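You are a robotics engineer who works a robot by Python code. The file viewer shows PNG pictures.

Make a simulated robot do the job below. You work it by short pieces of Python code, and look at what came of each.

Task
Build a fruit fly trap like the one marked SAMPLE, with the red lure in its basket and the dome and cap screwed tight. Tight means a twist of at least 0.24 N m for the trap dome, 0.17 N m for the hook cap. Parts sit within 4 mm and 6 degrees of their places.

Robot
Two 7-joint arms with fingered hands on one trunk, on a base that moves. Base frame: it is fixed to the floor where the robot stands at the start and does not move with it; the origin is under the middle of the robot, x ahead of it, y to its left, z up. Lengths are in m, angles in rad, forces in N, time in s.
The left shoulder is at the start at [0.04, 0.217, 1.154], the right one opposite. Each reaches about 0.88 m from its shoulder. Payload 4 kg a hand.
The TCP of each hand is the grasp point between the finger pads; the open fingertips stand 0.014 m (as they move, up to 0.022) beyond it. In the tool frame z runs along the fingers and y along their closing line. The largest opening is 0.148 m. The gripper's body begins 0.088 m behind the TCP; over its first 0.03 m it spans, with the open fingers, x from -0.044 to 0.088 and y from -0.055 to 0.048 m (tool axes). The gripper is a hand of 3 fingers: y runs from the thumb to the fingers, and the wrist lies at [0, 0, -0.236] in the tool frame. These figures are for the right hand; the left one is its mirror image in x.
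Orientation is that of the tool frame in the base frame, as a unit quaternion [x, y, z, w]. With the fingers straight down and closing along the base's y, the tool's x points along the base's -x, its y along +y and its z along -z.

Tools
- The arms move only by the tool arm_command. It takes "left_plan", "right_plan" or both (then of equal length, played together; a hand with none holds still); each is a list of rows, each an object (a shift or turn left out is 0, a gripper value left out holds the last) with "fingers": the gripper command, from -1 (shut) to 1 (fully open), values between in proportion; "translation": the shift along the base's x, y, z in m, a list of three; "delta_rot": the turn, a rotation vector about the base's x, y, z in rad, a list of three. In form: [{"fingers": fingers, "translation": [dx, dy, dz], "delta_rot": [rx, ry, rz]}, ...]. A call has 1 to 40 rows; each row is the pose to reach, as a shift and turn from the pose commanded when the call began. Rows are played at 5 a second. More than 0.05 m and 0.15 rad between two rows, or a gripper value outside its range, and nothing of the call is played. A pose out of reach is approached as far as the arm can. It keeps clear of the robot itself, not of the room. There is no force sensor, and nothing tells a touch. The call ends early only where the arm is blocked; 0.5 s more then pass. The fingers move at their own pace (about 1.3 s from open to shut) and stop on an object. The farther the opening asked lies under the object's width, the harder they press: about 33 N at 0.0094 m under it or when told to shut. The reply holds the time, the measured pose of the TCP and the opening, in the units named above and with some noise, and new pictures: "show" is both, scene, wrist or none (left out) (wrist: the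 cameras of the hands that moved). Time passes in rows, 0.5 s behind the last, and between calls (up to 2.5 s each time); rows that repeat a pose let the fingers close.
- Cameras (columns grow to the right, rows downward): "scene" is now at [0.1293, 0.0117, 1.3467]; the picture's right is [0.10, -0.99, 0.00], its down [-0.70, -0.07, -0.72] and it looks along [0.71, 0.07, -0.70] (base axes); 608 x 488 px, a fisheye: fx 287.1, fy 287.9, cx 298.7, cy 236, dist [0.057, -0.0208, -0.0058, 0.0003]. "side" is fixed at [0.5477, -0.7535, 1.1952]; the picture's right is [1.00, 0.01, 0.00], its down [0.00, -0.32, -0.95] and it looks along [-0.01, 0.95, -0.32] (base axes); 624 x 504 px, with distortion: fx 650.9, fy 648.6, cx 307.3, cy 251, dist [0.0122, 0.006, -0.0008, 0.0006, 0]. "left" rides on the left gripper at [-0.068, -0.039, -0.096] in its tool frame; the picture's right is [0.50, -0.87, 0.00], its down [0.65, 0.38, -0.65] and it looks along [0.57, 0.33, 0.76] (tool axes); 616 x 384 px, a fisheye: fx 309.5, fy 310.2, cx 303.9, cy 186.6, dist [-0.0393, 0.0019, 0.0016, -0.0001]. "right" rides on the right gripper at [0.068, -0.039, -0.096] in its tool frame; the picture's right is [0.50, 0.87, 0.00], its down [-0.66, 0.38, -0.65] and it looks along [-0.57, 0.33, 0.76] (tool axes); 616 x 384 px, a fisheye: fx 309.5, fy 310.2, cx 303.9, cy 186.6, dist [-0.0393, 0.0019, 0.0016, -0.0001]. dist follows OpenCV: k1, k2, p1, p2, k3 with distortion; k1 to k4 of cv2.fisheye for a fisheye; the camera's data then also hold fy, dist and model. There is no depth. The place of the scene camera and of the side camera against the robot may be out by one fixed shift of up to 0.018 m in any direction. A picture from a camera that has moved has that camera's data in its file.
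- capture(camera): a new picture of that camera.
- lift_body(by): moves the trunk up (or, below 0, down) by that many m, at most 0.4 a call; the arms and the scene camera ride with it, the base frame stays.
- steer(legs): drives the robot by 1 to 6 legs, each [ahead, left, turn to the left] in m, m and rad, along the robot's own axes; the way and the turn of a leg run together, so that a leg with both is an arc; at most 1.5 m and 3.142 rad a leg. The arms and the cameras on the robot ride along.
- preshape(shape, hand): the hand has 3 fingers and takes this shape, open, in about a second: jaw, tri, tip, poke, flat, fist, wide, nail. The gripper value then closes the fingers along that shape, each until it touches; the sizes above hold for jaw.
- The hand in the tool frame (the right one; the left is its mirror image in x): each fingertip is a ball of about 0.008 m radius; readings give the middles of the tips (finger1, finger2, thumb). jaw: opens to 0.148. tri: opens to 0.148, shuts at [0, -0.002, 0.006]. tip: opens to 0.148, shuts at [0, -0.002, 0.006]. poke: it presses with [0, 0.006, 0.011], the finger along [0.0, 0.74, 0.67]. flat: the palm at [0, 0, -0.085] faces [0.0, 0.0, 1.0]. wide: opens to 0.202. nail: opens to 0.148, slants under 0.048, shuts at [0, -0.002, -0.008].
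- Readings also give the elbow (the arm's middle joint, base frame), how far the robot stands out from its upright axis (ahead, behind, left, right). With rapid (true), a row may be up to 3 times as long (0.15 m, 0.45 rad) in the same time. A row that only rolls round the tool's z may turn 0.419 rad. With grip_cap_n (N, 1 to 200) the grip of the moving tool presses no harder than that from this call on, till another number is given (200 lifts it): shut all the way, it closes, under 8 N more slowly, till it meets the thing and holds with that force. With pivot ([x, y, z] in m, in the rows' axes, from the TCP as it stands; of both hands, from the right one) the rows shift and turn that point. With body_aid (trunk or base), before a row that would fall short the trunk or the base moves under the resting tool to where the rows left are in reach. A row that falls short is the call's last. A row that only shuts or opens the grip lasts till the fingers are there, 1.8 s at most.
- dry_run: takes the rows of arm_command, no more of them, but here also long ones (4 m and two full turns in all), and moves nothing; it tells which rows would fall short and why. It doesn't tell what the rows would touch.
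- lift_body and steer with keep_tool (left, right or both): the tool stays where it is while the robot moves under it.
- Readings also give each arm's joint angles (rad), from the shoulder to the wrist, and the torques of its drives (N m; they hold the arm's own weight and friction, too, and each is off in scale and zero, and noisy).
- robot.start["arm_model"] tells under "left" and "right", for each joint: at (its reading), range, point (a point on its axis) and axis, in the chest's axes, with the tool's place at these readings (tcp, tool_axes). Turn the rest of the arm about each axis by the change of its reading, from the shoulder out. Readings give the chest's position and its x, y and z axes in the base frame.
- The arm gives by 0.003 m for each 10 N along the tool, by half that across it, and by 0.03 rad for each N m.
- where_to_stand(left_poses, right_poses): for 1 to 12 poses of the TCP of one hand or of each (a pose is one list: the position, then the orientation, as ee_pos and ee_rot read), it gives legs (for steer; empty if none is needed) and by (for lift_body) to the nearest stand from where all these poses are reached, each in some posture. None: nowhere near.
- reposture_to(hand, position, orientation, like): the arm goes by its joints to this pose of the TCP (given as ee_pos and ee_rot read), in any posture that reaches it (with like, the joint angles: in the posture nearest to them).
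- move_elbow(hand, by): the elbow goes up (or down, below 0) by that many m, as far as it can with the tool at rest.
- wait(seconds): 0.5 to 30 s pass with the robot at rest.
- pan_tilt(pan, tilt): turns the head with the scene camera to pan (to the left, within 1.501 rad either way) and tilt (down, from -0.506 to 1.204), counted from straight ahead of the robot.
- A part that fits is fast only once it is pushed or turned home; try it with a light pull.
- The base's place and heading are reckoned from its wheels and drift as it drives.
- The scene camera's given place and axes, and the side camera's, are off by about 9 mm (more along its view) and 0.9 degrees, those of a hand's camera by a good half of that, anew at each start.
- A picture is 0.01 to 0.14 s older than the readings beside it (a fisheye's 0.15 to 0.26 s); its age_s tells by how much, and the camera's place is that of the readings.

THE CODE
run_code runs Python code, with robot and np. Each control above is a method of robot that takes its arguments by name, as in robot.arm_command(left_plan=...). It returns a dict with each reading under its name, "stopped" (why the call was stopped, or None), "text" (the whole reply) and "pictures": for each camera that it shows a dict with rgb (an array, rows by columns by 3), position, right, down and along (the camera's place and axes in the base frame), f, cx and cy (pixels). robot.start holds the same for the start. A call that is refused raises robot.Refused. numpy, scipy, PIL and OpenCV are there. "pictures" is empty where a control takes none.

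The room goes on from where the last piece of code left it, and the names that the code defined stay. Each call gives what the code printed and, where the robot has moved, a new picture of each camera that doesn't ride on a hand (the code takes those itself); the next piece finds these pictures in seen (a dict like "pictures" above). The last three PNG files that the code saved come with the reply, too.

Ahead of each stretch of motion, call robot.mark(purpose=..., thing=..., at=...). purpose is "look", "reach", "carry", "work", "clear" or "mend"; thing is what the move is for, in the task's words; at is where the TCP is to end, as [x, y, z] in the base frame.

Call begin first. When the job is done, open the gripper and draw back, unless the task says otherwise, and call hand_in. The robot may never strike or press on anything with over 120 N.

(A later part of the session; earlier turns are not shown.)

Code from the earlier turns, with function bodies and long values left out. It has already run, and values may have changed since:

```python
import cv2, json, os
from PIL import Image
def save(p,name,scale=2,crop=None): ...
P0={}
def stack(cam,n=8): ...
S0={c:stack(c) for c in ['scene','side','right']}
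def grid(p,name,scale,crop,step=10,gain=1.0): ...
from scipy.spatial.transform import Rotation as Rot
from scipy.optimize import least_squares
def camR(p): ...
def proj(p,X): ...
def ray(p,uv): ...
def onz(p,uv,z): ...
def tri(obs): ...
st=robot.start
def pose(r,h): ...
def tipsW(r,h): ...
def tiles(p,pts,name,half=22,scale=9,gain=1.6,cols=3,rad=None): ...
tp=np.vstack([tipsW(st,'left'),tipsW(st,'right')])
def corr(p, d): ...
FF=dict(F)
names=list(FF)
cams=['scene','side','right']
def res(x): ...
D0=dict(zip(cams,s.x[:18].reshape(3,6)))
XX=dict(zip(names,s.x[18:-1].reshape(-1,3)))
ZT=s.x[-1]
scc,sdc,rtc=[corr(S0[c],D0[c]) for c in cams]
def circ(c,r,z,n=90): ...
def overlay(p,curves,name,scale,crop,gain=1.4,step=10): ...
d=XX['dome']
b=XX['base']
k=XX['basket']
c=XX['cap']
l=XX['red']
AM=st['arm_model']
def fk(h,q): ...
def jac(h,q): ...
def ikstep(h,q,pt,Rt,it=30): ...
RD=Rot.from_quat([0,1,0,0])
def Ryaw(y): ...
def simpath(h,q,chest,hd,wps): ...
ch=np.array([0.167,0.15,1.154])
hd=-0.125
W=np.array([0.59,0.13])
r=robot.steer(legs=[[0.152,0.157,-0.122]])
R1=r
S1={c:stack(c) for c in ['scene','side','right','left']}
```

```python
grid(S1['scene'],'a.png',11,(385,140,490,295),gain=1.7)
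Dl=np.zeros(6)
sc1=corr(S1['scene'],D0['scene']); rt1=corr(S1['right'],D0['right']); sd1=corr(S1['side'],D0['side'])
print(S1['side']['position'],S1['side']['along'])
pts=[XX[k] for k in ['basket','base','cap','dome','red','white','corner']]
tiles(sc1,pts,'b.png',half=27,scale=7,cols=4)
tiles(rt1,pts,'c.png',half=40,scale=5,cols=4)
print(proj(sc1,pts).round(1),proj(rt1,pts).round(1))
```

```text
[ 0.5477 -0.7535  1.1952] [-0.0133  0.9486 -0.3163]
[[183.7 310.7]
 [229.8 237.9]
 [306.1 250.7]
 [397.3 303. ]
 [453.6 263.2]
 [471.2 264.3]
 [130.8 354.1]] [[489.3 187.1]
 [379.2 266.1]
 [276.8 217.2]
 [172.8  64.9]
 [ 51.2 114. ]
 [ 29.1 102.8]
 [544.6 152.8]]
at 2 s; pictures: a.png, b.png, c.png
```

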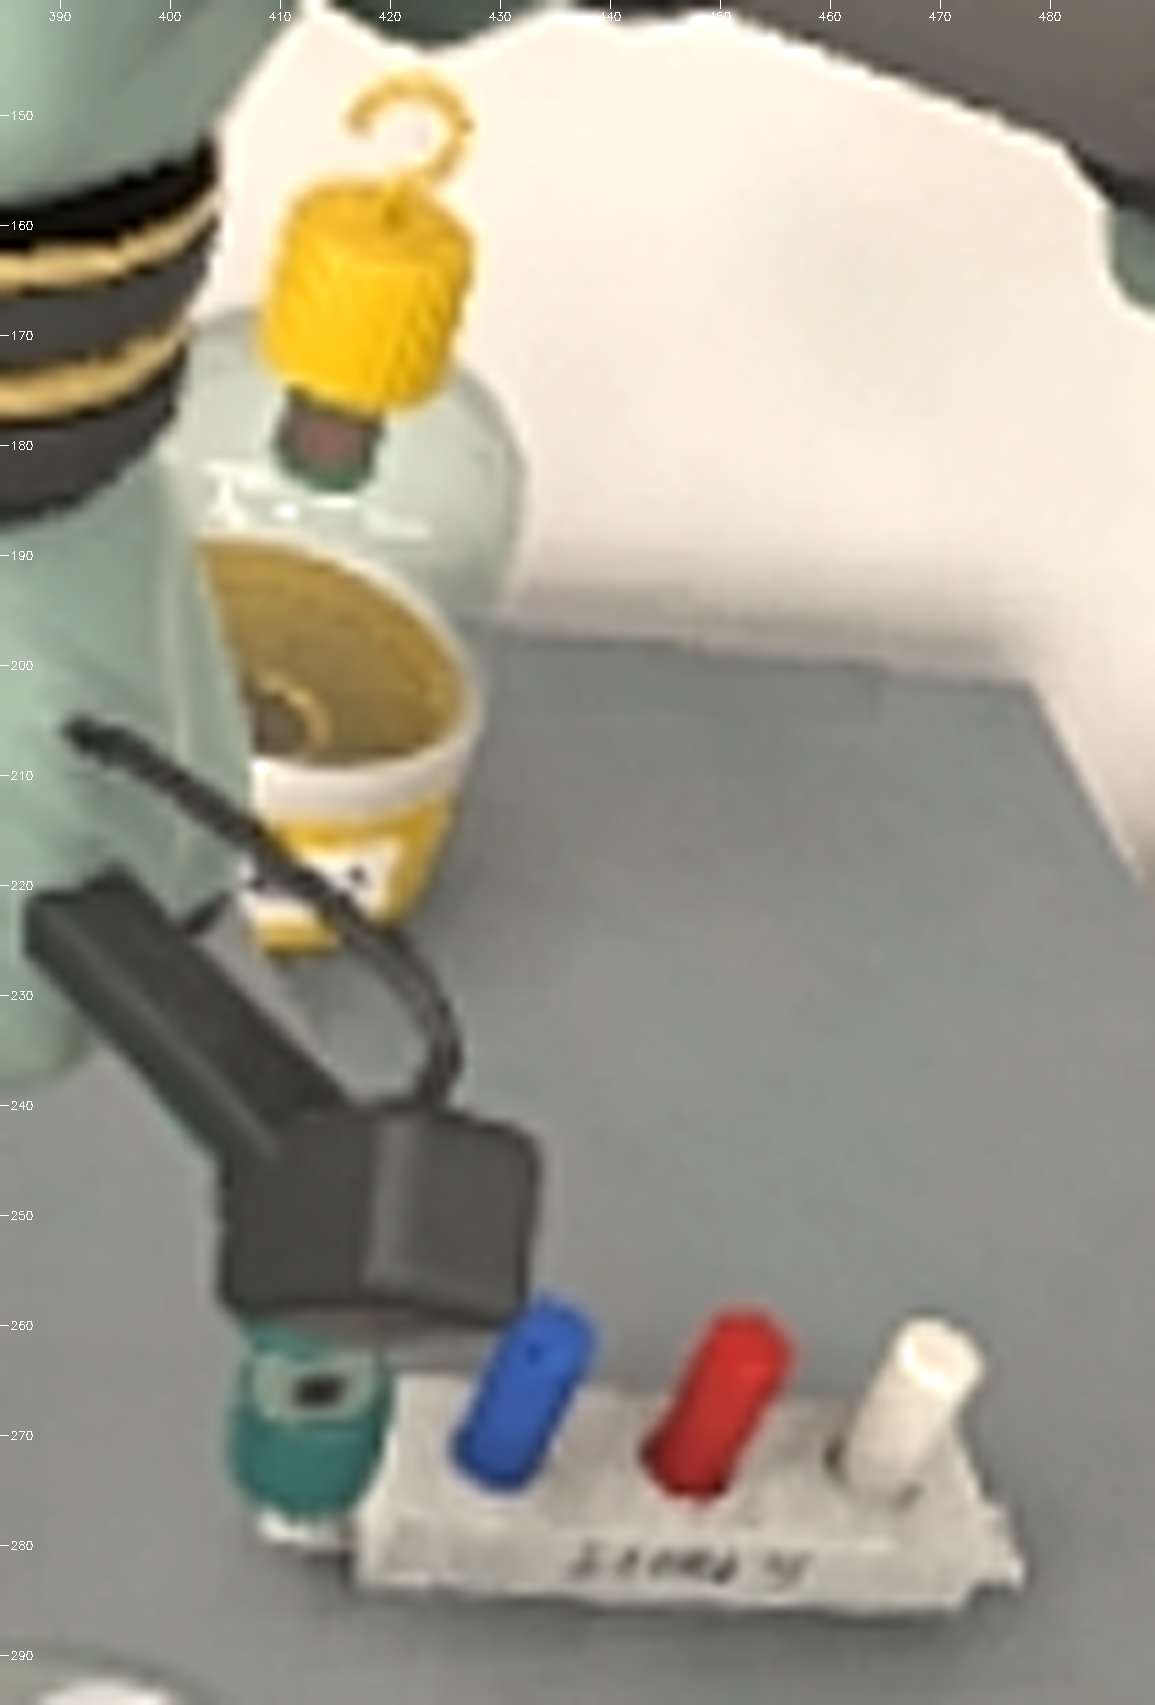

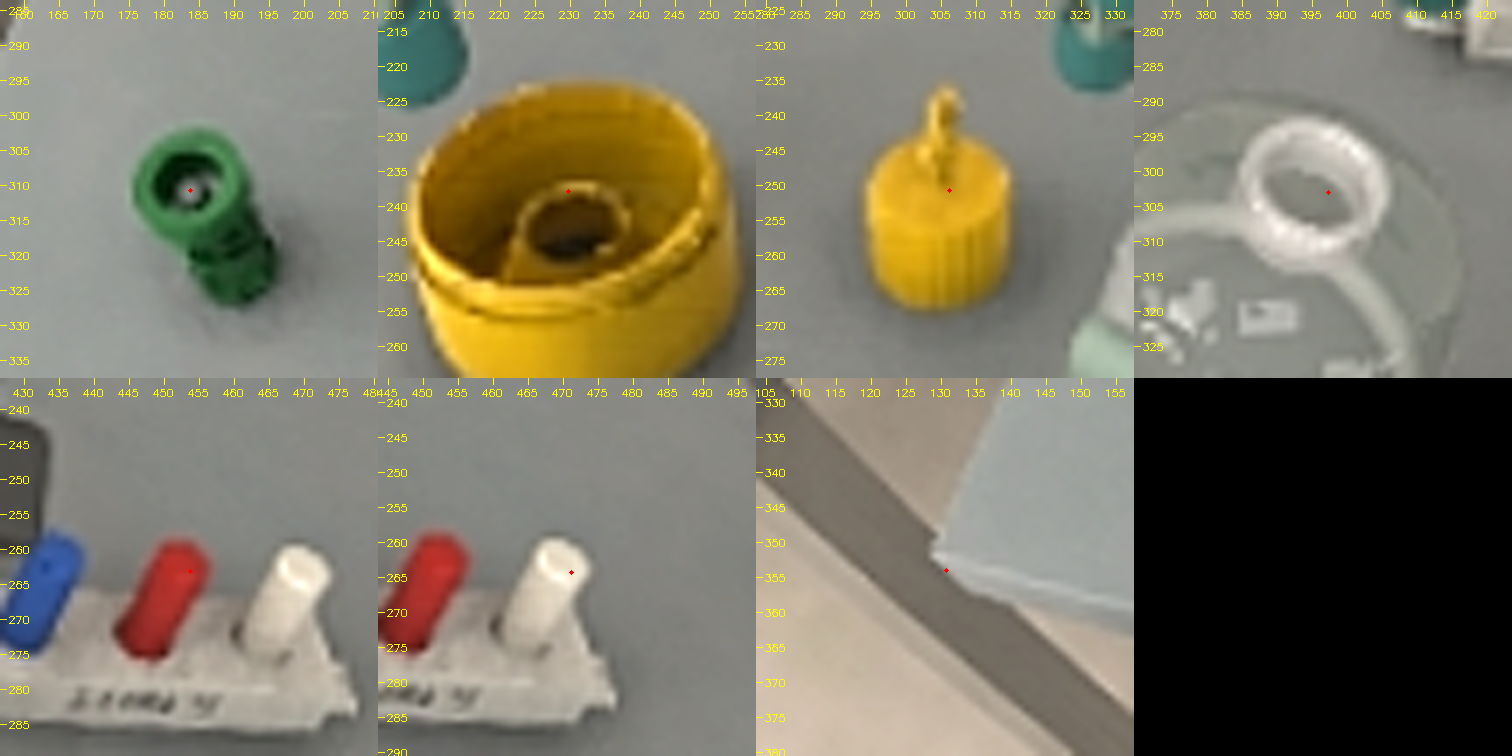

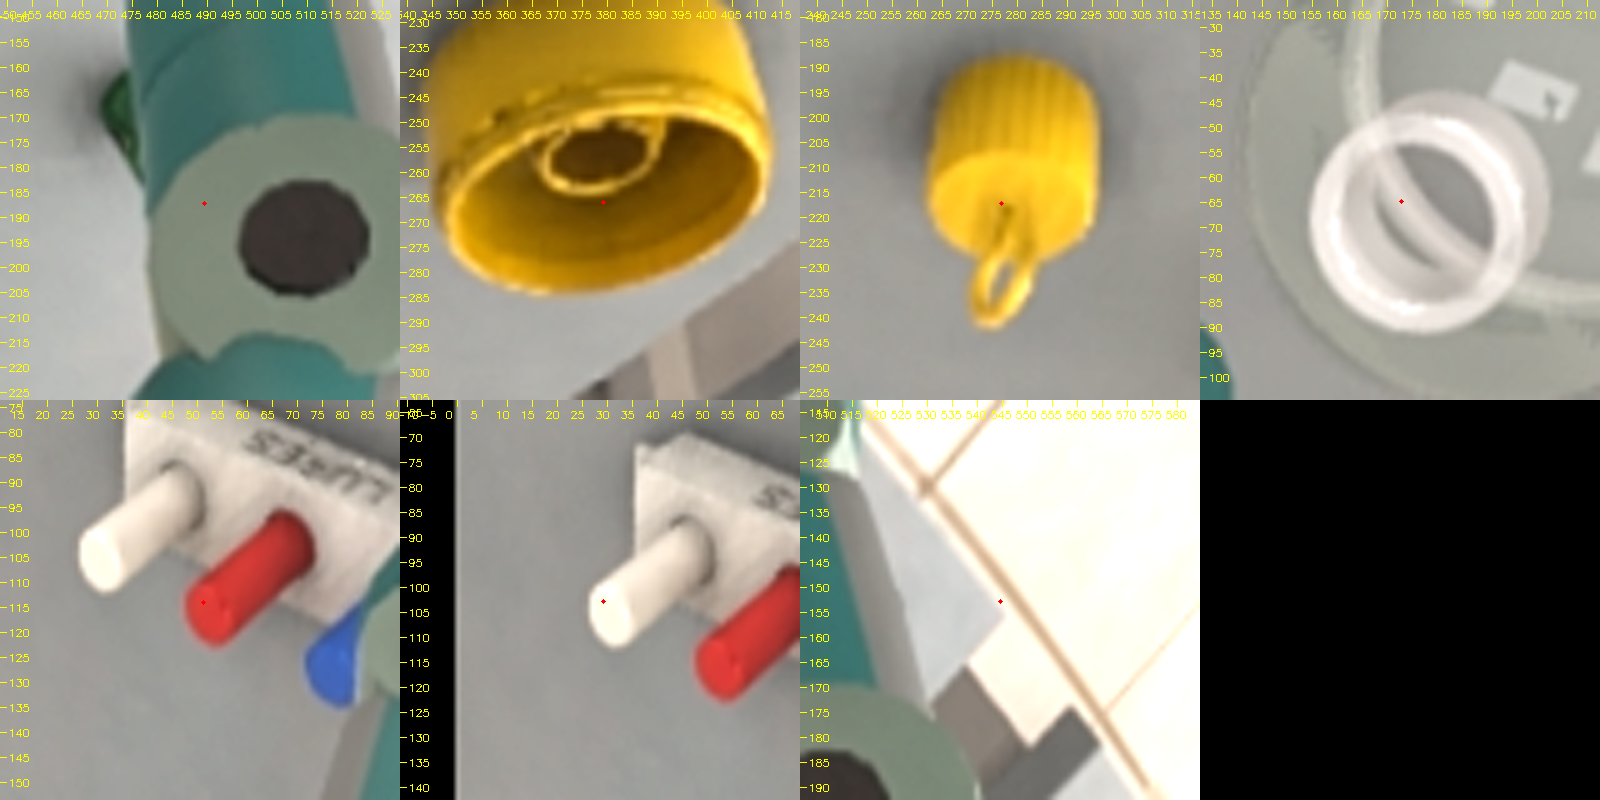

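```python
tp1=np.vstack([tipsW(R1,'left'),tipsW(R1,'right')])
tiles(sd1,tp1,'a.png',half=22,scale=9,rad=0.008)
tiles(S1['left'],list(tp1[:3])+[XX['basket'],XX['corner']],'b.png',half=40,scale=6,rad=0.008,gain=1.4)
tiles(rt1,list(tp1[3:]),'c.png',half=40,scale=6,rad=0.008,gain=1.4)
print(proj(sd1,tp1).round(1),proj(S1['left'],tp1[:3]).round(1),proj(rt1,tp1[3:]).round(1))
```

```text
[[380.   88.7]
 [294.8  87.8]
 [329.6  93.9]
 [255.8 156.6]
 [365.3 158.7]
 [296.2 176.4]] [[125.8  85.2]
 [304.3 275.3]
 [484.8  85.4]] [[476.9  96.8]
 [301.1 286. ]
 [114.1 105. ]]
at 2 s; pictures: a.png, b.png, c.png
```

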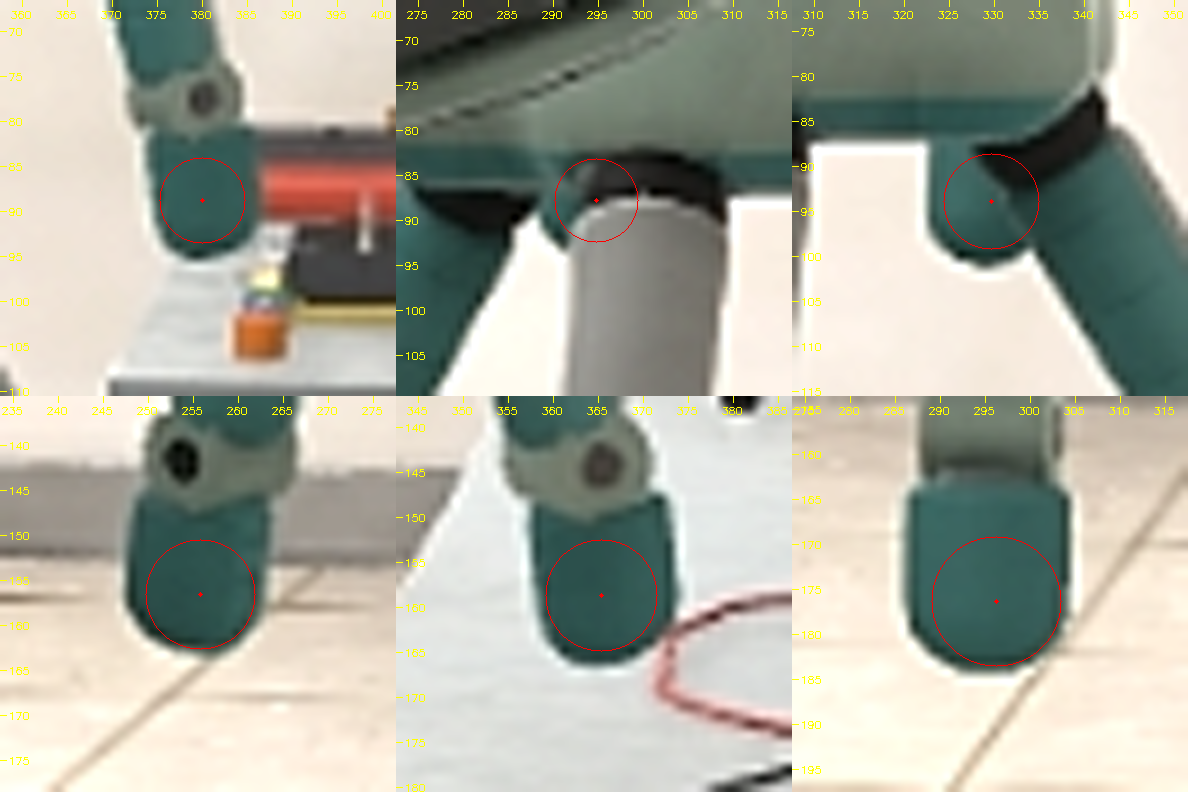

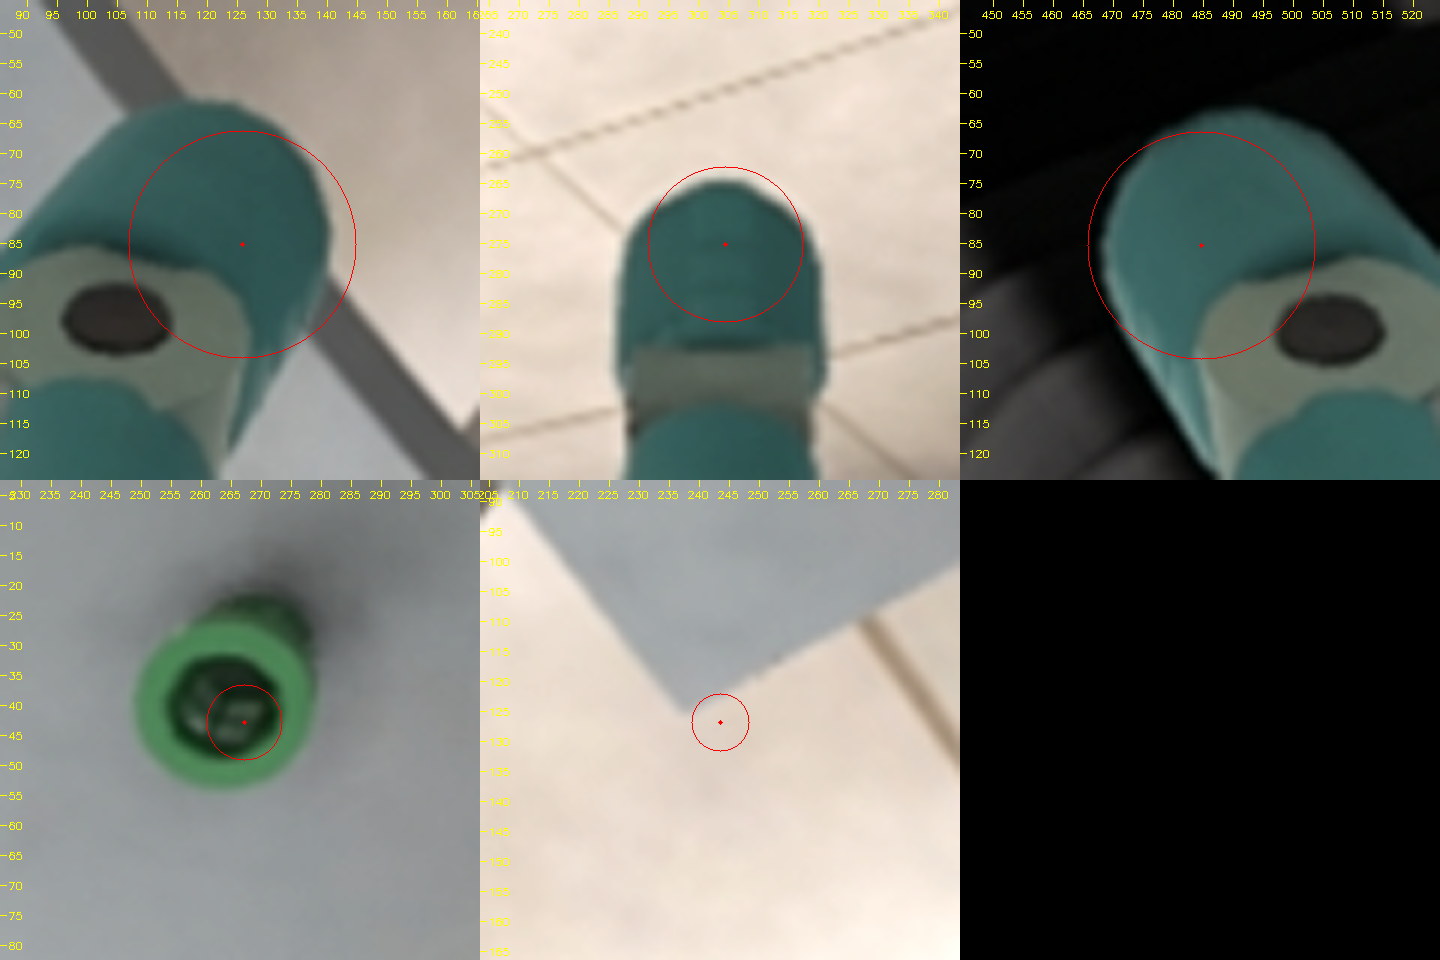

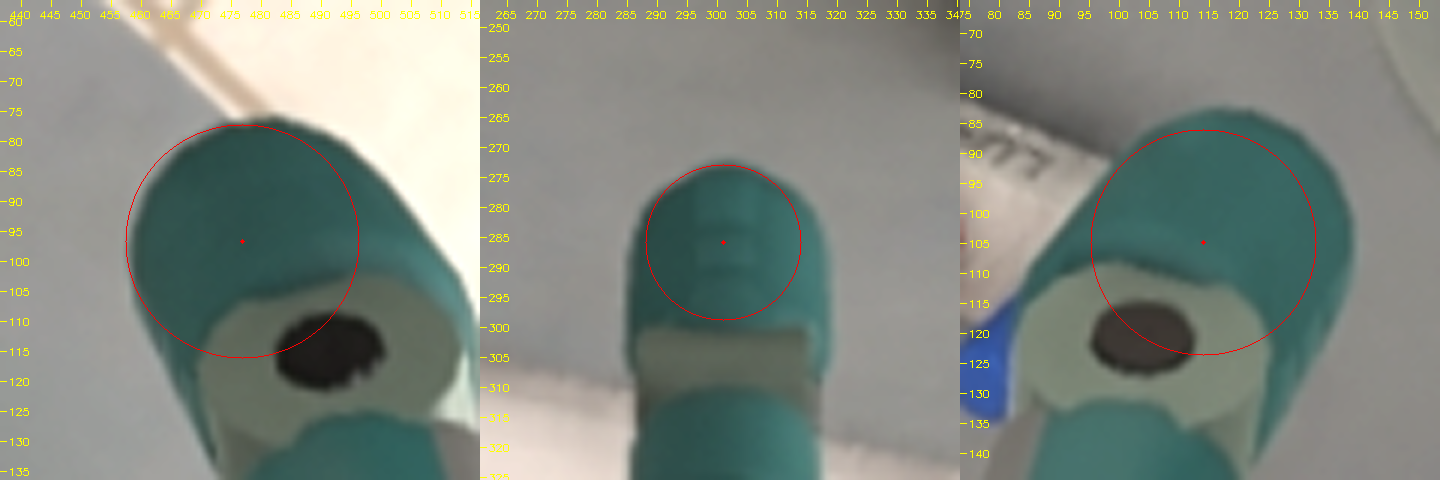

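```python
CAMS=['scene','side','left','right']
OBS=[]  # (pic, cam, epoch, target(name or xyz), uv, sigma)
def add(p,c,ep,t,uv,sg): OBS.append((p,c,ep,t,np.array(uv,float),sg))
for j,u in [(0,(154.5,186.8)),(1,(106.3,250.7)),(2,(207.7,219.5)),(3,(323.2,310.8)),(4,(328,231.0)),(5,(412.8,271.8))]: add(S0['scene'],'scene',0,tp[j],u,0.9)
for j,u in [(0,(259.7,93.1)),(1,(165.3,92.6)),(3,(108.5,171.4)),(4,(233.6,172.2)),(5,(143.2,196.5))]: add(S0['side'],'side',0,tp[j],u,0.8)
for j,u in [(0,(380,88.9)),(2,(329,95)),(3,(255.2,156.5)),(4,(365.6,159.5)),(5,(295.4,176.3))]: add(S1['side'],'side',1,tp1[j],u,0.8)
for j,u in [(0,(119.5,82.3)),(1,(303.5,279)),(2,(489.5,83.5))]: add(S1['left'],'left',1,tp1[j],u,2.0)
for j,u in [(3,(479.5,97)),(4,(302,286.5)),(5,(117.8,103.3))]: add(S1['right'],'right',1,tp1[j],u,2.0)
for k in names:
    for c,u in zip(cams,FF[k]):
        if u is not None: add(S0[c],c,1 if c=='side' else 0,k,u,1.5 if k.endswith('_b') else (1.0 if k in('white','corner') else 0.5))
for k,u in dict(basket=(183.6,309.6),base=(229.5,237.9),cap=(304.9,249.9),dome=(395.6,301.6),red=(452.6,262.2),white=(469.9,263),corner=(128.6,351.2)).items(): add(S1['scene'],'scene',1,k,u,0.5)
for k,u in dict(base=(380,266),cap=(278.5,217.5),dome=(176,69.5),red=(52.5,115.8),white=(30.7,105),corner=(545.5,156)).items(): add(S1['right'],'right',1,k,u,0.6)
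for k,u in dict(basket=(263.3,40),corner=(237.8,125.5)).items(): add(S1['left'],'left',1,k,u,0.6)
def odo(p,o):
    R=Rot.from_rotvec([0,0,o[2]]); q=dict(p); q['position']=R.apply(p['position'])+[o[0],o[1],0]
    for k in ('right','down','along'): q[k]=R.apply(p[k])
    return q
def BA(XX,verbose=True):
    nm=list(XX)
    def res(x):
        D=dict(zip(CAMS,x[:24].reshape(4,6))); o=x[24:27]; zt=x[27]; X=dict(zip(nm,x[28:].reshape(-1,3))); out=[]; cache={}
        for p,c,ep,t,uv,sg in OBS:
            key=(id(p),ep)
            if key not in cache:
                q=corr(p,D[c])
                if ep==0 and c!='side': q=odo(q,o)
                cache[key]=q
            P=X[t] if isinstance(t,str) else (Rot.from_rotvec([0,0,o[2]]).apply(t)+[o[0],o[1],0] if ep==0 else t)
            out+=list((proj(cache[key],P)[0]-uv)/sg)
        for c in CAMS: out+=list(D[c][:3]/(0.004 if c in('left','right') else 0.014))+list(D[c][3:]/0.012)
        out+=list(o/[0.006,0.006,0.008])
        for k in ['corner','basket_b','cap_b','dome_b']: out.append((X[k][2]-zt)/0.001)
        for k in ['basket','cap','dome']: out+=list((X[k][:2]-X[k+'_b'][:2])/0.0005)
        return np.array(out)
    s=least_squares(res,np.r_[np.zeros(27),0.8,np.array([XX[k] for k in nm]).ravel()],loss='soft_l1',f_scale=1.5)
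    D=dict(zip(CAMS,s.x[:24].reshape(4,6))); X=dict(zip(nm,s.x[28:].reshape(-1,3)))
    sig=np.sqrt(np.diag(np.linalg.inv(s.jac.T@s.jac)))
    if verbose:
        print('cost',s.cost,len(s.fun),'odo',s.x[24:27].round(4),'table',s.x[27].round(4),sig[27].round(4))
        for c in CAMS: print(c,D[c].round(4))
        for i,k in enumerate(nm): print(k,X[k].round(4),sig[28+3*i:31+3*i].round(4))
        for i,ob in enumerate(OBS):
            e=s.fun[2*i:2*i+2]
            if np.abs(e).max()>2: print('big',ob[1],ob[2],ob[3],(e*ob[5]).round(1))
    return D,X,s.x[27]
DC,XX,ZT=BA(XX)
```

```text
cost 32.83236948186856 165 odo [0.0018 0.0022 0.002 ] table 0.8025 0.002
scene [ 0.0113 -0.0111 -0.0253  0.0056 -0.011   0.0017]
side [-0.0016 -0.0182  0.0153  0.0075 -0.0009  0.0017]
left [-0.0004 -0.001   0.0042 -0.0056  0.0063  0.002 ]
right [ 0.0036 -0.0039 -0.0018  0.0104 -0.0063  0.0116]
basket [0.5887 0.3809 0.859 ] [0.0011 0.0017 0.0016]
base [0.8038 0.3081 0.8639] [0.0018 0.0021 0.0018]
cap [0.7746 0.1132 0.8441] [0.0016 0.0014 0.0016]
dome [ 0.563  -0.0512  0.9228] [0.0009 0.0009 0.001 ]
red [ 0.6968 -0.2498  0.8706] [0.0016 0.0019 0.0015]
corner [0.5008 0.5185 0.8025] [0.0014 0.0028 0.0021]
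basket_b [0.5887 0.3809 0.8029] [0.0012 0.0018 0.0021]
cap_b [0.7746 0.1133 0.8026] [0.0017 0.0015 0.002 ]
dome_b [ 0.5629 -0.0514  0.8019] [0.001 0.001 0.002]
white [ 0.6905 -0.2993  0.8703] [0.0018 0.0021 0.0017]
big scene 0 red [-0.  -1.1]
big scene 0 corner [-0.7 -3.1]
at 2 s; pictures: none, as the robot has not moved
```

```python
from scipy.interpolate import CubicSpline, PchipInterpolator
CMD={h:dict(p=np.array(R1[h+'_ee_pos']),yaw=-0.12,f=1.0,tilt=np.zeros(2)) for h in('left','right')}
LOG=[]
def Rof(yaw,tilt): return Rot.from_rotvec([tilt[0],tilt[1],0])*Ryaw(yaw)
def ease(n,a=0.25):
    t=np.linspace(0,1,2001); v=np.clip(np.minimum(t/a,(1-t)/a),0,1); s=np.cumsum(v); s/=s[-1]
    return np.interp(np.arange(1,n+1)/n,t,s)
def path(h,wps,yaw=None,n=10,f=None,start=None,tilt=None,a=0.25,yspan=(0,1)):
    c=start or CMD[h]; P=np.array([c['p']]+[np.array(w,float) for w in wps])
    d=np.r_[0,np.cumsum(np.linalg.norm(np.diff(P,axis=0),axis=1)+1e-9)]
    sp=PchipInterpolator(d/d[-1],P); s=ease(n,a)
    yaw=c['yaw'] if yaw is None else yaw; f=c['f'] if f is None else f; tilt=c['tilt'] if tilt is None else np.array(tilt)
    t=np.arange(1,n+1)/n; sy=np.interp(np.clip((t-yspan[0])/(yspan[1]-yspan[0]),0,1),np.r_[0,np.arange(1,201)/200],np.r_[0,ease(200,0.1)])
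    return [dict(p=sp(s[i]),yaw=c['yaw']+(yaw-c['yaw'])*sy[i],f=f,tilt=c['tilt']+(tilt-c['tilt'])*s[i]) for i in range(n)]
def hold(c,n=1,f=None): return [dict(c,f=c['f'] if f is None else f) for i in range(n)]
def rows(h,pl):
    c=CMD[h]; R0=Rof(c['yaw'],c['tilt'])
    return [dict(fingers=float(w['f']),translation=[float(x) for x in w['p']-c['p']],delta_rot=[float(x) for x in (Rof(w['yaw'],w['tilt'])*R0.inv()).as_rotvec()]) for w in pl]
def prep(L,R):
    pl={h:list(v) for h,v in(('left',L),('right',R)) if v}
    n=max(len(v) for v in pl.values())
    for h in pl: pl[h]+=hold(pl[h][-1],n-len(pl[h]))
    return pl
def centre(r,h):
    T=np.array(r[h+'_fingertips']); A=np.c_[2*T[:,:2],np.ones(3)]; x=np.linalg.solve(A,(T[:,:2]**2).sum(1))
    return np.array([x[0],x[1],T[:,2].mean()]),np.sqrt(x[2]+x[0]**2+x[1]**2)
def report(r,hs=('left','right')):
    print('t',r['time'],'stopped',r['stopped'])
    for h in hs:
        p,R=pose(r,h); c=CMD[h]; e=(R*Rof(c['yaw'],c['tilt']).inv()).as_rotvec(); ce,rho=centre(r,h)
        print(h,'pos',p,'err mm',((p-c['p'])*1000).round(1),'yaw',round(c['yaw'],3),'roterr',e.round(3),'w',r[h+'_gripper_width'],'tipc',(ce*1000).round(1),'rho',round(rho*1000,1))
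        print('    q',r[h+'_joint angles'],'tq',r[h+'_joint torques'])
def dry(L=None,R=None):
    pl=prep(L,R); print(robot.dry_run(**{h+'_plan':rows(h,v) for h,v in pl.items()})['text'])
def go(L=None,R=None,quiet=False,**kw):
    global last
    pl=prep(L,R)
    r=robot.arm_command(**{h+'_plan':rows(h,v) for h,v in pl.items()},**kw)
    for h in pl: CMD[h]=dict(pl[h][-1])
    last=r; LOG.append((r,{h:dict(CMD[h]) for h in CMD}))
    if r['stopped']: print('STOPPED',r['text'])
    if not quiet: report(r,list(pl))
    return r
B=XX['base'];Dm=XX['dome']
L=path('left',[[0.76,0.313,0.99],[B[0],B[1],0.915]],yaw=0.9,n=16)
R=path('right',[[0.556,-0.03,1.01],[Dm[0],Dm[1],0.962]],yaw=2.0,n=16)
dry(L,R)
robot.mark(purpose="reach",thing="trap base (left hand) and trap dome (right hand)",at=[B[0],B[1],0.915])
r=go(L,R); R2=r
S2={c:stack(c,6) for c in CAMS}
def cc(p,c): return corr(p,DC[c])
overlay(cc(S2['left'],'left'),[circ(B,0.0575,B[2]),circ(B,0.0612,ZT)],'a.png',2.4,(0,0,616,384),step=20)
overlay(cc(S2['right'],'right'),[circ(Dm,0.0205,Dm[2]),circ(Dm,0.062,ZT)],'b.png',2.4,(0,0,616,384),step=20)
```

```text
every row is in reach
left fingertips at the last pose, as now bent (base frame): [[0.813, 0.387, 0.911], [0.725, 0.275, 0.911], [0.865, 0.255, 0.911]]
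right fingertips at the last pose, as now bent (base frame): [[0.553, -0.135, 0.957], [0.494, -0.006, 0.957], [0.636, -0.019, 0.957]]
t 6.6 stopped None
left pos [0.8012 0.3057 0.9169] err mm [-2.6 -2.4  1.9] yaw 0.9 roterr [-0.004 -0.002  0.   ] w 0.148 tipc [ 0.4 -0.5  5.8] rho 82.1
    q [1.616, 0.532, -1.658, 1.162, -2.089, 1.838, -0.503] tq [15.01, -0.38, 5.69, -0.17, 0.02, 0.03, -0.09]
right pos [ 0.5611 -0.0528  0.9628] err mm [-1.9 -1.6  0.8] yaw 2.0 roterr [ 0.002 -0.001 -0.002] w 0.1479 tipc [ 0.2 -0.1  5.6] rho 82.0
    q [1.778, 0.663, -1.682, 2.075, -1.997, 1.82, 0.279] tq [16.69, -0.11, 6.83, -0.07, -0.01, 0.01, -0.04]
at 7 s; pictures: scene, side, a.png, b.png
```

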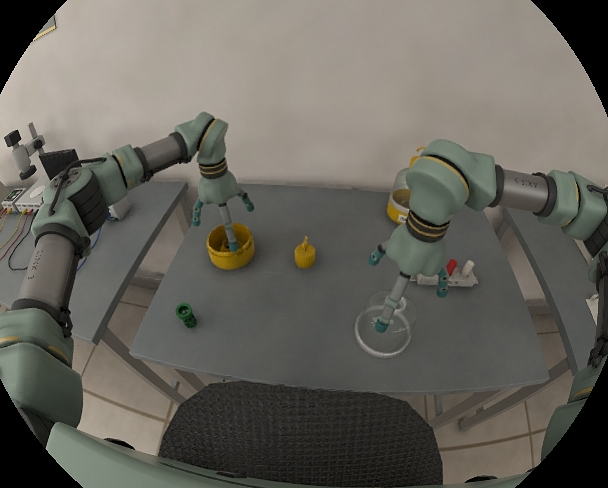

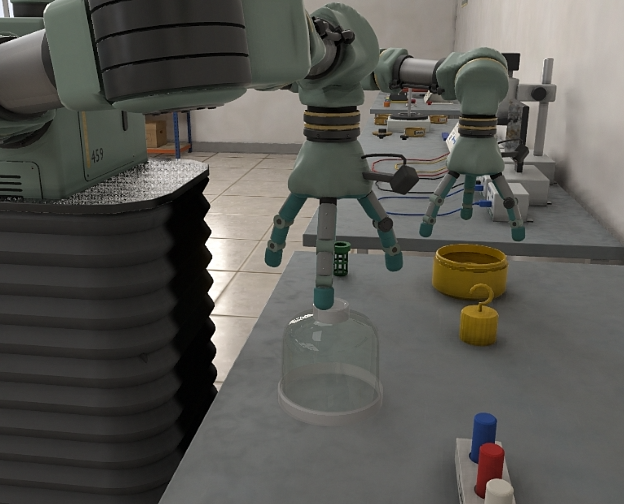

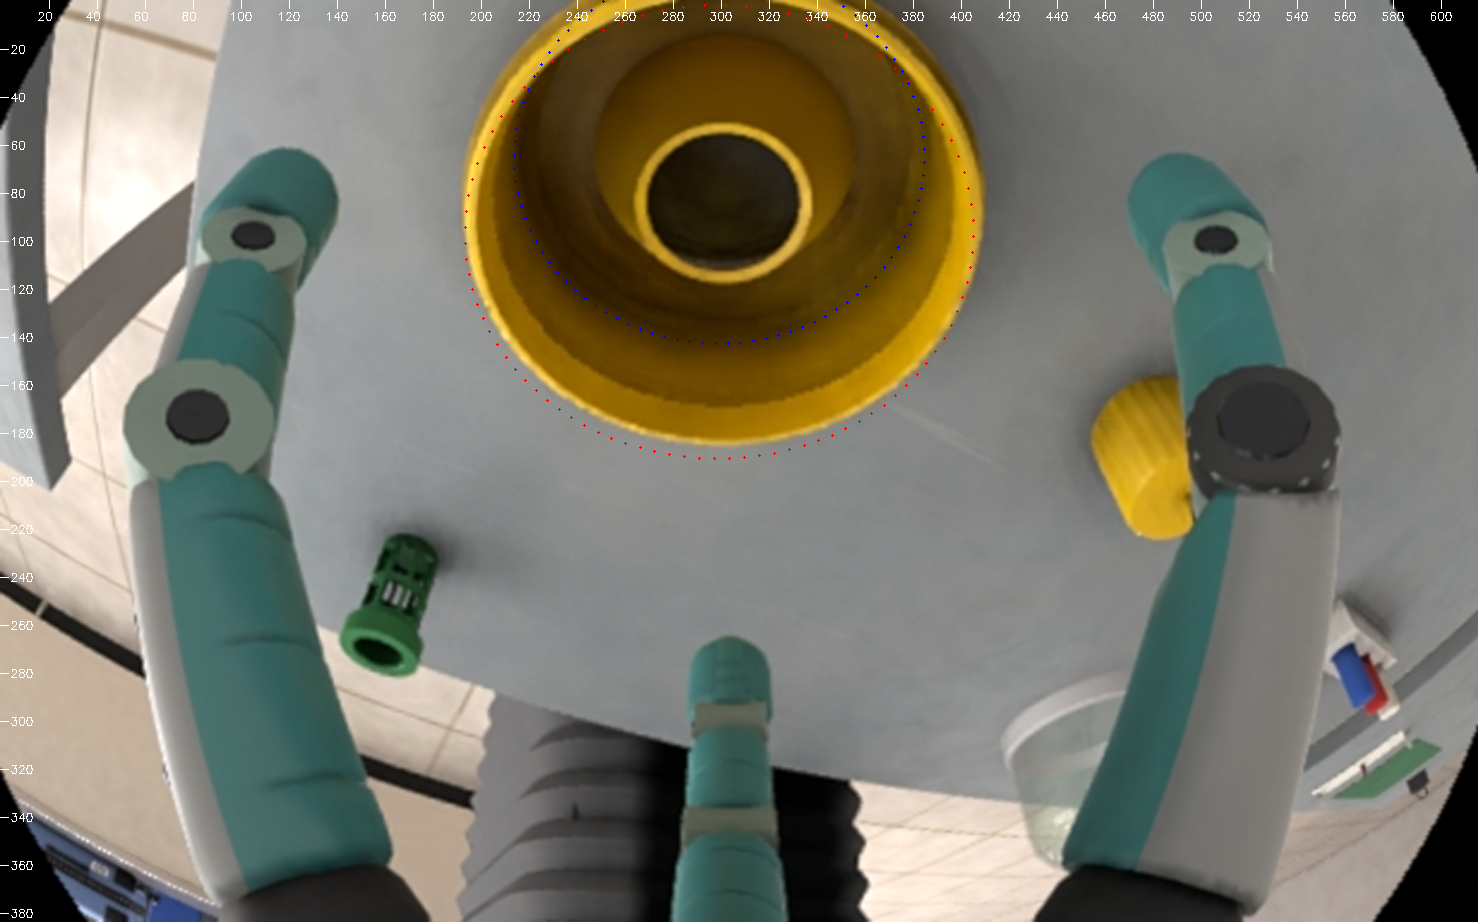

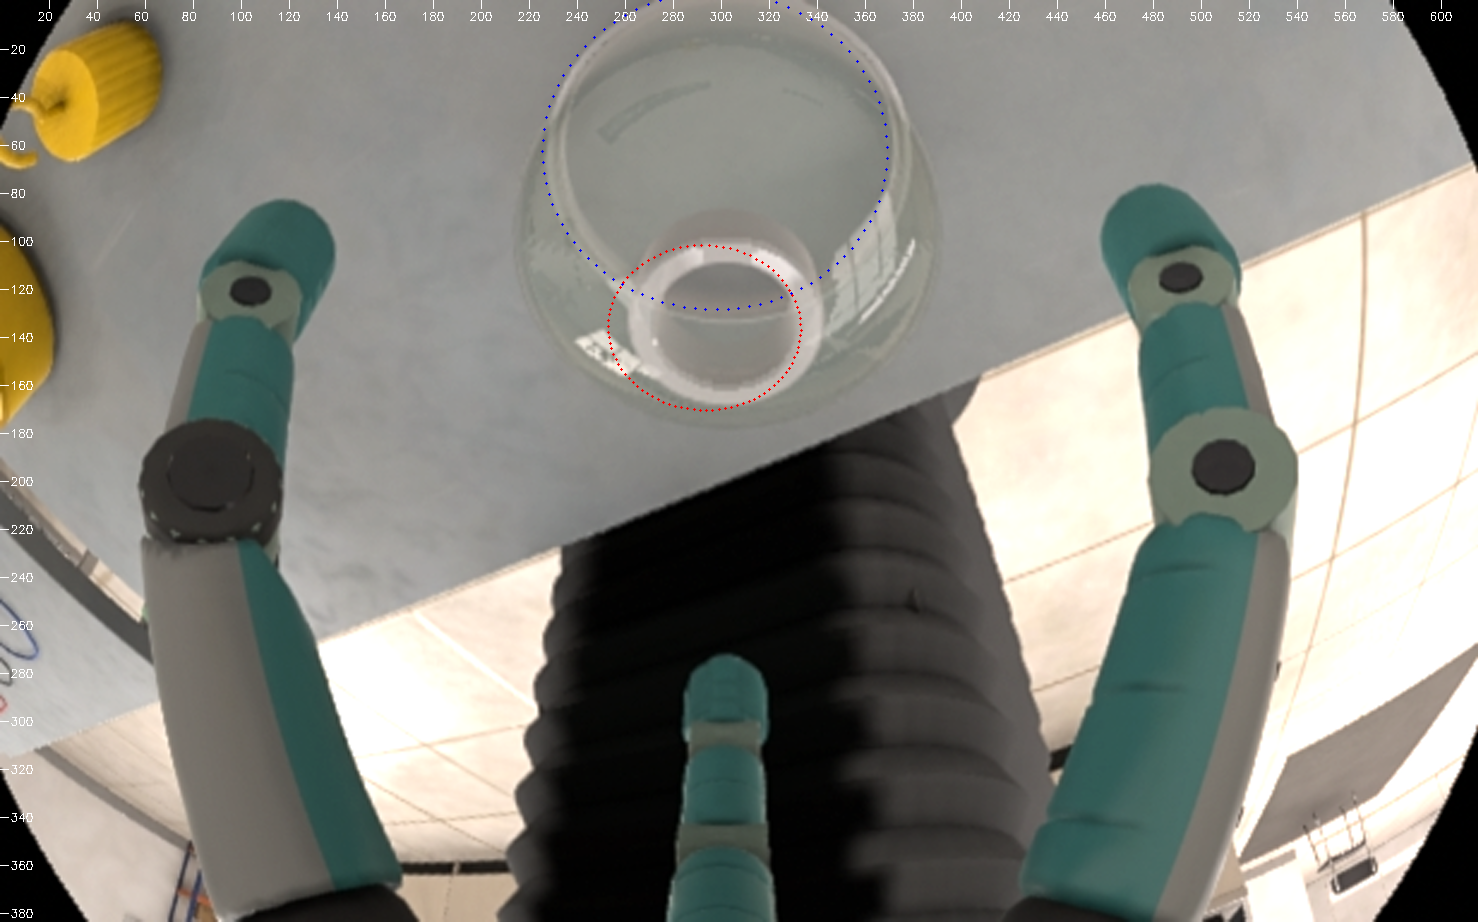

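```python
a=np.radians(30); t_=np.arctan2(0.6531,0.7573)
def mount(h):
    s_=1 if h=='right' else -1
    al=np.array([-s_*np.cos(a)*np.sin(t_),np.sin(a)*np.sin(t_),np.cos(t_)])
    ri=np.array([0.5,s_*np.cos(a),0]); dn=np.cross(al,ri)
    return np.array([s_*0.068,-0.0393,-0.096]),np.array([ri,dn,al])
def tcp_from_cam(p,h):
    m,M=mount(h); Rm=camR(p).T@M; return np.array(p['position'])-Rm@m,Rot.from_matrix(Rm)
for nm_,S,r in [('0',dict(S0,left=P0['left']),st),('1',S1,R1),('2',S2,R2)]:
    for h in('left','right'):
        p,R=tcp_from_cam(S[h],h); pm,Rm=pose(r,h)
        print(nm_,h,p.round(4),'read-cam mm',((pm-p)*1000).round(1),'rot',(Rm*R.inv()).as_rotvec().round(4),'abs',(R*RD.inv()).as_rotvec().round(4))
    print(S['scene']['position'],S['scene']['along'],r['robot x, y, heading'],r['chest position'],r['chest axes'])
for i in range(3): print(robot.capture(camera='right')['pictures']['right']['position'])
z=[dict(translation=[0,0,0])]
print(robot.dry_run(left_plan=z,right_plan=z)['text'])
tp2=np.vstack([tipsW(R2,'left'),tipsW(R2,'right')])
tiles(cc(S2['side'],'side'),tp2,'a.png',half=20,scale=10,rad=0.009)
tiles(cc(S2['scene'],'scene'),tp2,'b.png',half=14,scale=14,rad=0.009)
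print(proj(cc(S2['side'],'side'),tp2).round(1),proj(cc(S2['scene'],'scene'),tp2).round(1))
```

```text
0 left [0.3879 0.2363 1.139 ] read-cam mm [-1.  -0.4 -1.4] rot [ 0.0024 -0.0002 -0.0014] abs [-0.0004  0.0002 -0.0006]
0 right [ 0.3809 -0.0511  1.071 ] read-cam mm [-2.3  0.7 -0.1] rot [ 0.0008  0.0026 -0.0007] abs [-0.0008 -0.0006  0.0007]
[0.1293 0.0117 1.3467] [ 0.7115  0.0718 -0.6991] [0.0032, 0.0038, -0.003] [0.0051, 0.0014, 1.1536] [[1.0, 0.0, -0.0042], [0.0, 1.0, -0.0009], [0.0042, 0.0009, 1.0]]
1 left [0.5725 0.3363 1.1377] read-cam mm [ 1.2 -0.9 -0.9] rot [-0.002   0.0007  0.0034] abs [-0.0019  0.0034 -0.1215]
1 right [0.5325 0.051  1.07  ] read-cam mm [-1.2 -0.3  0.3] rot [ 0.0011 -0.0002  0.0006] abs [-0.0032  0.0041 -0.1207]
[0.2909 0.1433 1.3465] [ 0.714  -0.0155 -0.7   ] [0.1592, 0.1487, -0.119] [0.1655, 0.1481, 1.1536] [[0.9926, -0.1211, -0.0054], [0.1211, 0.9926, -0.002], [0.0056, 0.0013, 1.0]]
2 left [0.8021 0.3057 0.9186] read-cam mm [-0.9 -0.  -1.7] rot [ 0.0037 -0.0019  0.0014] abs [-0.0068  0.0034  0.899 ]
2 right [ 0.5605 -0.0529  0.963 ] read-cam mm [ 0.6  0.1 -0.2] rot [0.0011 0.0001 0.001 ] abs [-8.0000e-04 -1.4000e-03  1.9973e+00]
[0.2899 0.1408 1.3466] [ 0.7145 -0.0144 -0.6995] [0.159, 0.1486, -0.119] [0.1651, 0.1447, 1.1544] [[0.9926, -0.1212, -0.0049], [0.1212, 0.9926, -0.0001], [0.0049, -0.0005, 1.0]]
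[ 0.6243 -0.0986  1.059 ]
[ 0.6243 -0.0986  1.059 ]
[ 0.6243 -0.0986  1.059 ]
every row is in reach
left fingertips at the last pose, as now bent (base frame): [[0.813, 0.387, 0.911], [0.725, 0.275, 0.911], [0.865, 0.255, 0.911]]
right fingertips at the last pose, as now bent (base frame): [[0.553, -0.135, 0.957], [0.494, -0.006, 0.957], [0.636, -0.019, 0.957]]
[[468.1 215.6]
 [427.8 232.7]
 [520.  236.5]
 [323.8 304.6]
 [272.5 262.3]
 [393.9 265.6]] [[196.7 222. ]
 [233.5 246.6]
 [249.6 207.3]
 [441.9 292.4]
 [382.7 326.5]
 [374.5 260.7]]
at 7 s; pictures: scene, side, a.png, b.png
```

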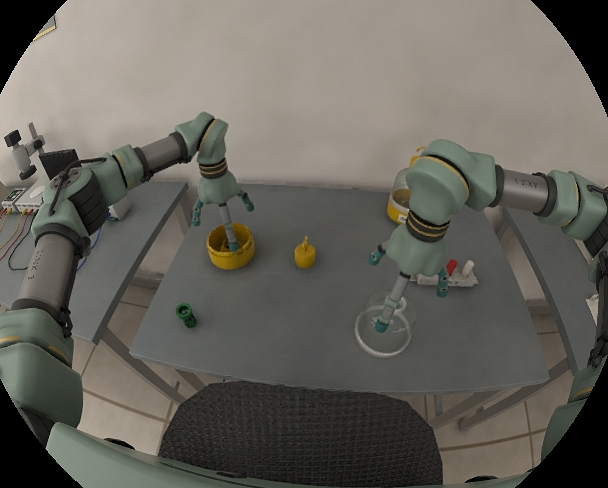

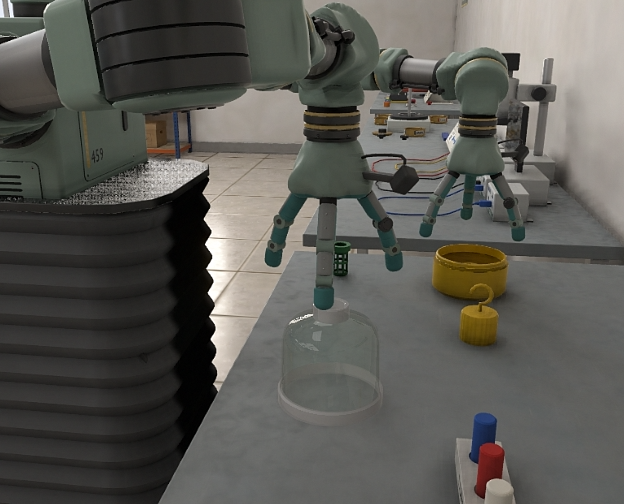

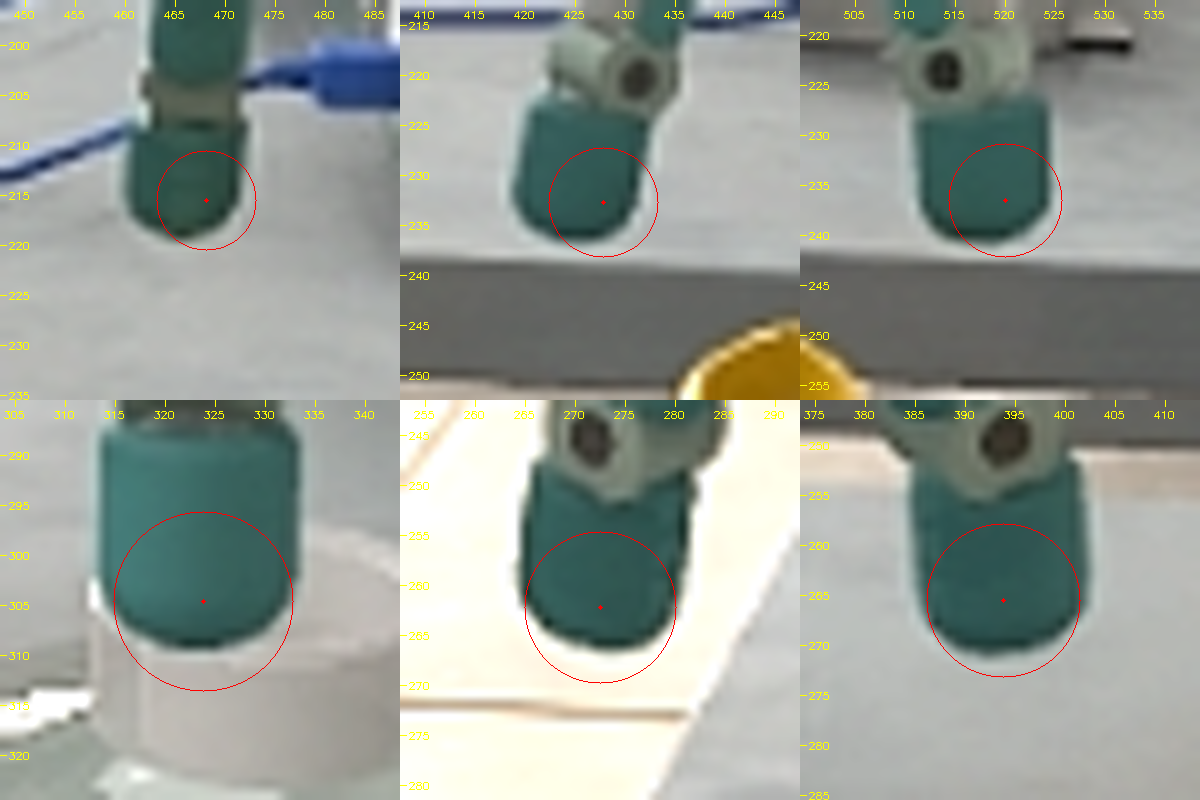

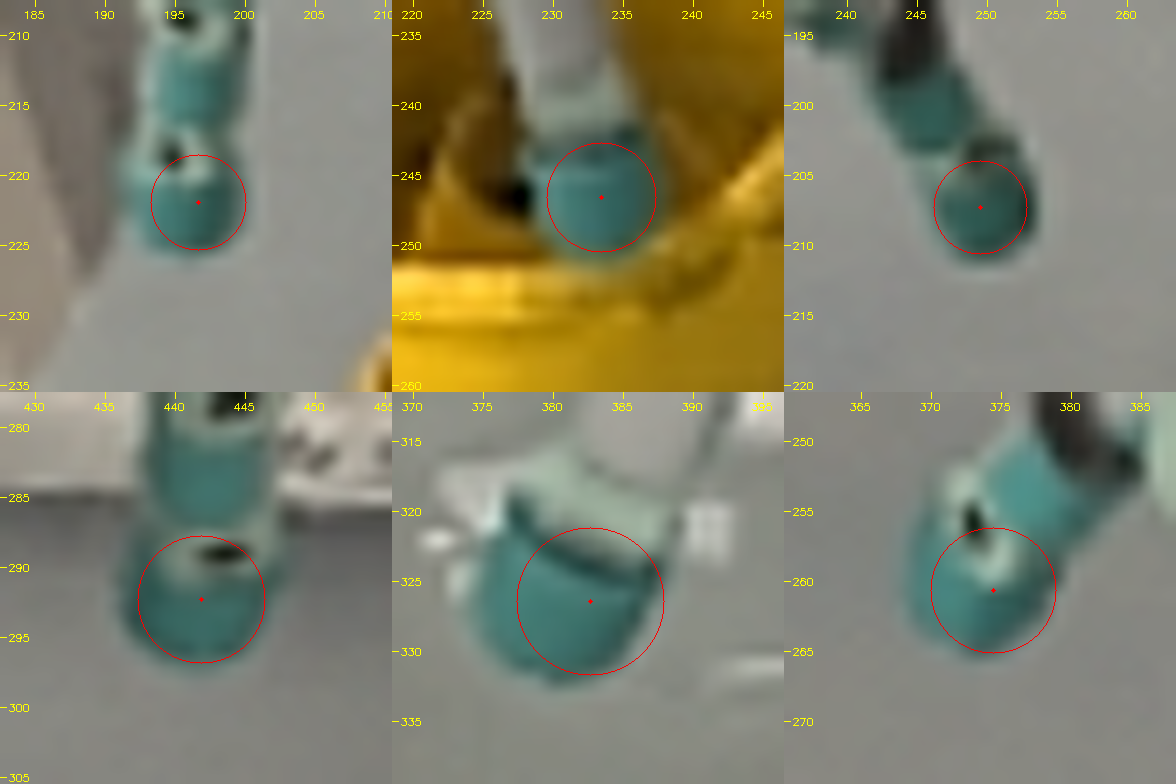

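```python
from scipy.ndimage import map_coordinates, gaussian_filter1d
def feat(p,kind):
    im=p['rgb'].astype(float)
    if kind=='yellow': return (im[...,0]+im[...,1])/2-im[...,2]
    if kind=='green': return im[...,1]-(im[...,0]+im[...,2])/2
    if kind=='red': return im[...,0]-(im[...,1]+im[...,2])/2
    if kind=='pink': return (im[...,0]+im[...,2])/2-im[...,1]
    if kind=='teal': return im[...,1]-im[...,0]
    return im.mean(2)
def edges(p,c,r,z,kind,sign,w=4,angs=None,n=60,minG=2):
    Fm=feat(p,kind); A=np.linspace(0,2*np.pi,n,endpoint=False) if angs is None else np.radians(angs); out=[]
    for a in A:
        d=np.array([np.cos(a),np.sin(a),0]); t=np.array([-np.sin(a),np.cos(a),0]); P=np.array([c[0],c[1],z])+r*d
        u,ut,ur=proj(p,[P,P+1e-4*t,P+1e-4*d]); tt=(ut-u)/np.linalg.norm(ut-u); nn=np.array([tt[1],-tt[0]])
        if nn@(ur-u)<0: nn=-nn
        s=np.arange(-w,w+0.01,0.1); Q=u+s[:,None]*nn
        if Q.min()<2 or Q[:,0].max()>Fm.shape[1]-3 or Q[:,1].max()>Fm.shape[0]-3: continue
        v=np.mean([map_coordinates(Fm,(Q+k*tt)[:,::-1].T,order=1) for k in(-1,0,1)],0)
        g=sign*gaussian_filter1d(v,6,order=1)*10; i=np.argmax(g)
        if 2<i<len(s)-3 and g[i]>minG: out.append(Q[i])
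    return np.array(out)
def fitc(p,U,z,r=None):
    P=onz(p,U,z)[:,:2]
    f=(lambda x:np.linalg.norm(P-x[:2],axis=1)-(x[2] if r is None else r))
    s=least_squares(f,np.r_[P.mean(0),np.linalg.norm(P-P.mean(0),axis=1).mean()],loss='cauchy',f_scale=0.0003)
    return s.x,f(s.x)
def fitedge(p,c,r,z,kind,sign,w=4,it=2,tol=0.0008,fixr=False,**k):
    c=np.array(c[:2],float)
    for i in range(it):
        U=edges(p,c,r,z,kind,sign,w if i==0 else min(w,2.0),**k); x,e=fitc(p,U,z,r if fixr else None); c=x[:2]
        if not fixr: r=x[2]
    ok=np.abs(e)<tol
    return np.r_[c,r],U[ok],e[ok].std()
def showpts(p,Us,name,scale,crop,gain=1.3):
    im=grid(p,None,scale,crop,gain=gain)
    for i,U in enumerate(Us):
        for q in (U-np.array(crop[:2])+0.5)*scale: cv2.circle(im,(int(round(q[0])),int(round(q[1]))),2,[(255,0,0),(0,0,255),(255,0,255),(0,255,255)][i%4],-1)
    if name: Image.fromarray(im).save(name)
    return im
l2=cc(S2['left'],'left'); r2=cc(S2['right'],'right')
c0=onz(l2,(301.5,89),B[2])
x1,U1,e1=fitedge(l2,[B[0]+0.003,B[1]+0.0005],0.0575,B[2],'yellow',-1,w=5); print(x1,len(U1),e1)
c0=onz(r2,(302.3,135),Dm[2]); print(c0)
x2,U2,e2=fitedge(r2,c0,0.0205,Dm[2],'lum',-1,w=3); print(x2,len(U2),e2)
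x3,U3,e3=fitedge(r2,x2,0.0155,Dm[2],'lum',1,w=3); print(x3,len(U3),e3)
showpts(l2,[U1],'a.png',5,(180,0,430,200)); showpts(r2,[U2,U3],'b.png',6,(205,0,400,190))
a_=grid(S2['left'],None,8,(130,210,200,290),gain=1.3); b_=grid(S2['right'],None,8,(0,0,80,80),gain=1.3)
Image.fromarray(np.hstack([a_,b_])).save('c.png')
```

```text
[0.80885269 0.30892653 0.05776144] 52 0.00016741898329756725
[ 0.56160229 -0.05620121  0.9228216 ]
[ 0.56085805 -0.05556773  0.02012567] 58 0.00024290186093888416
[ 0.56108334 -0.05534622  0.01563621] 60 0.0003256454061957565
at 7 s; pictures: a.png, b.png, c.png
```

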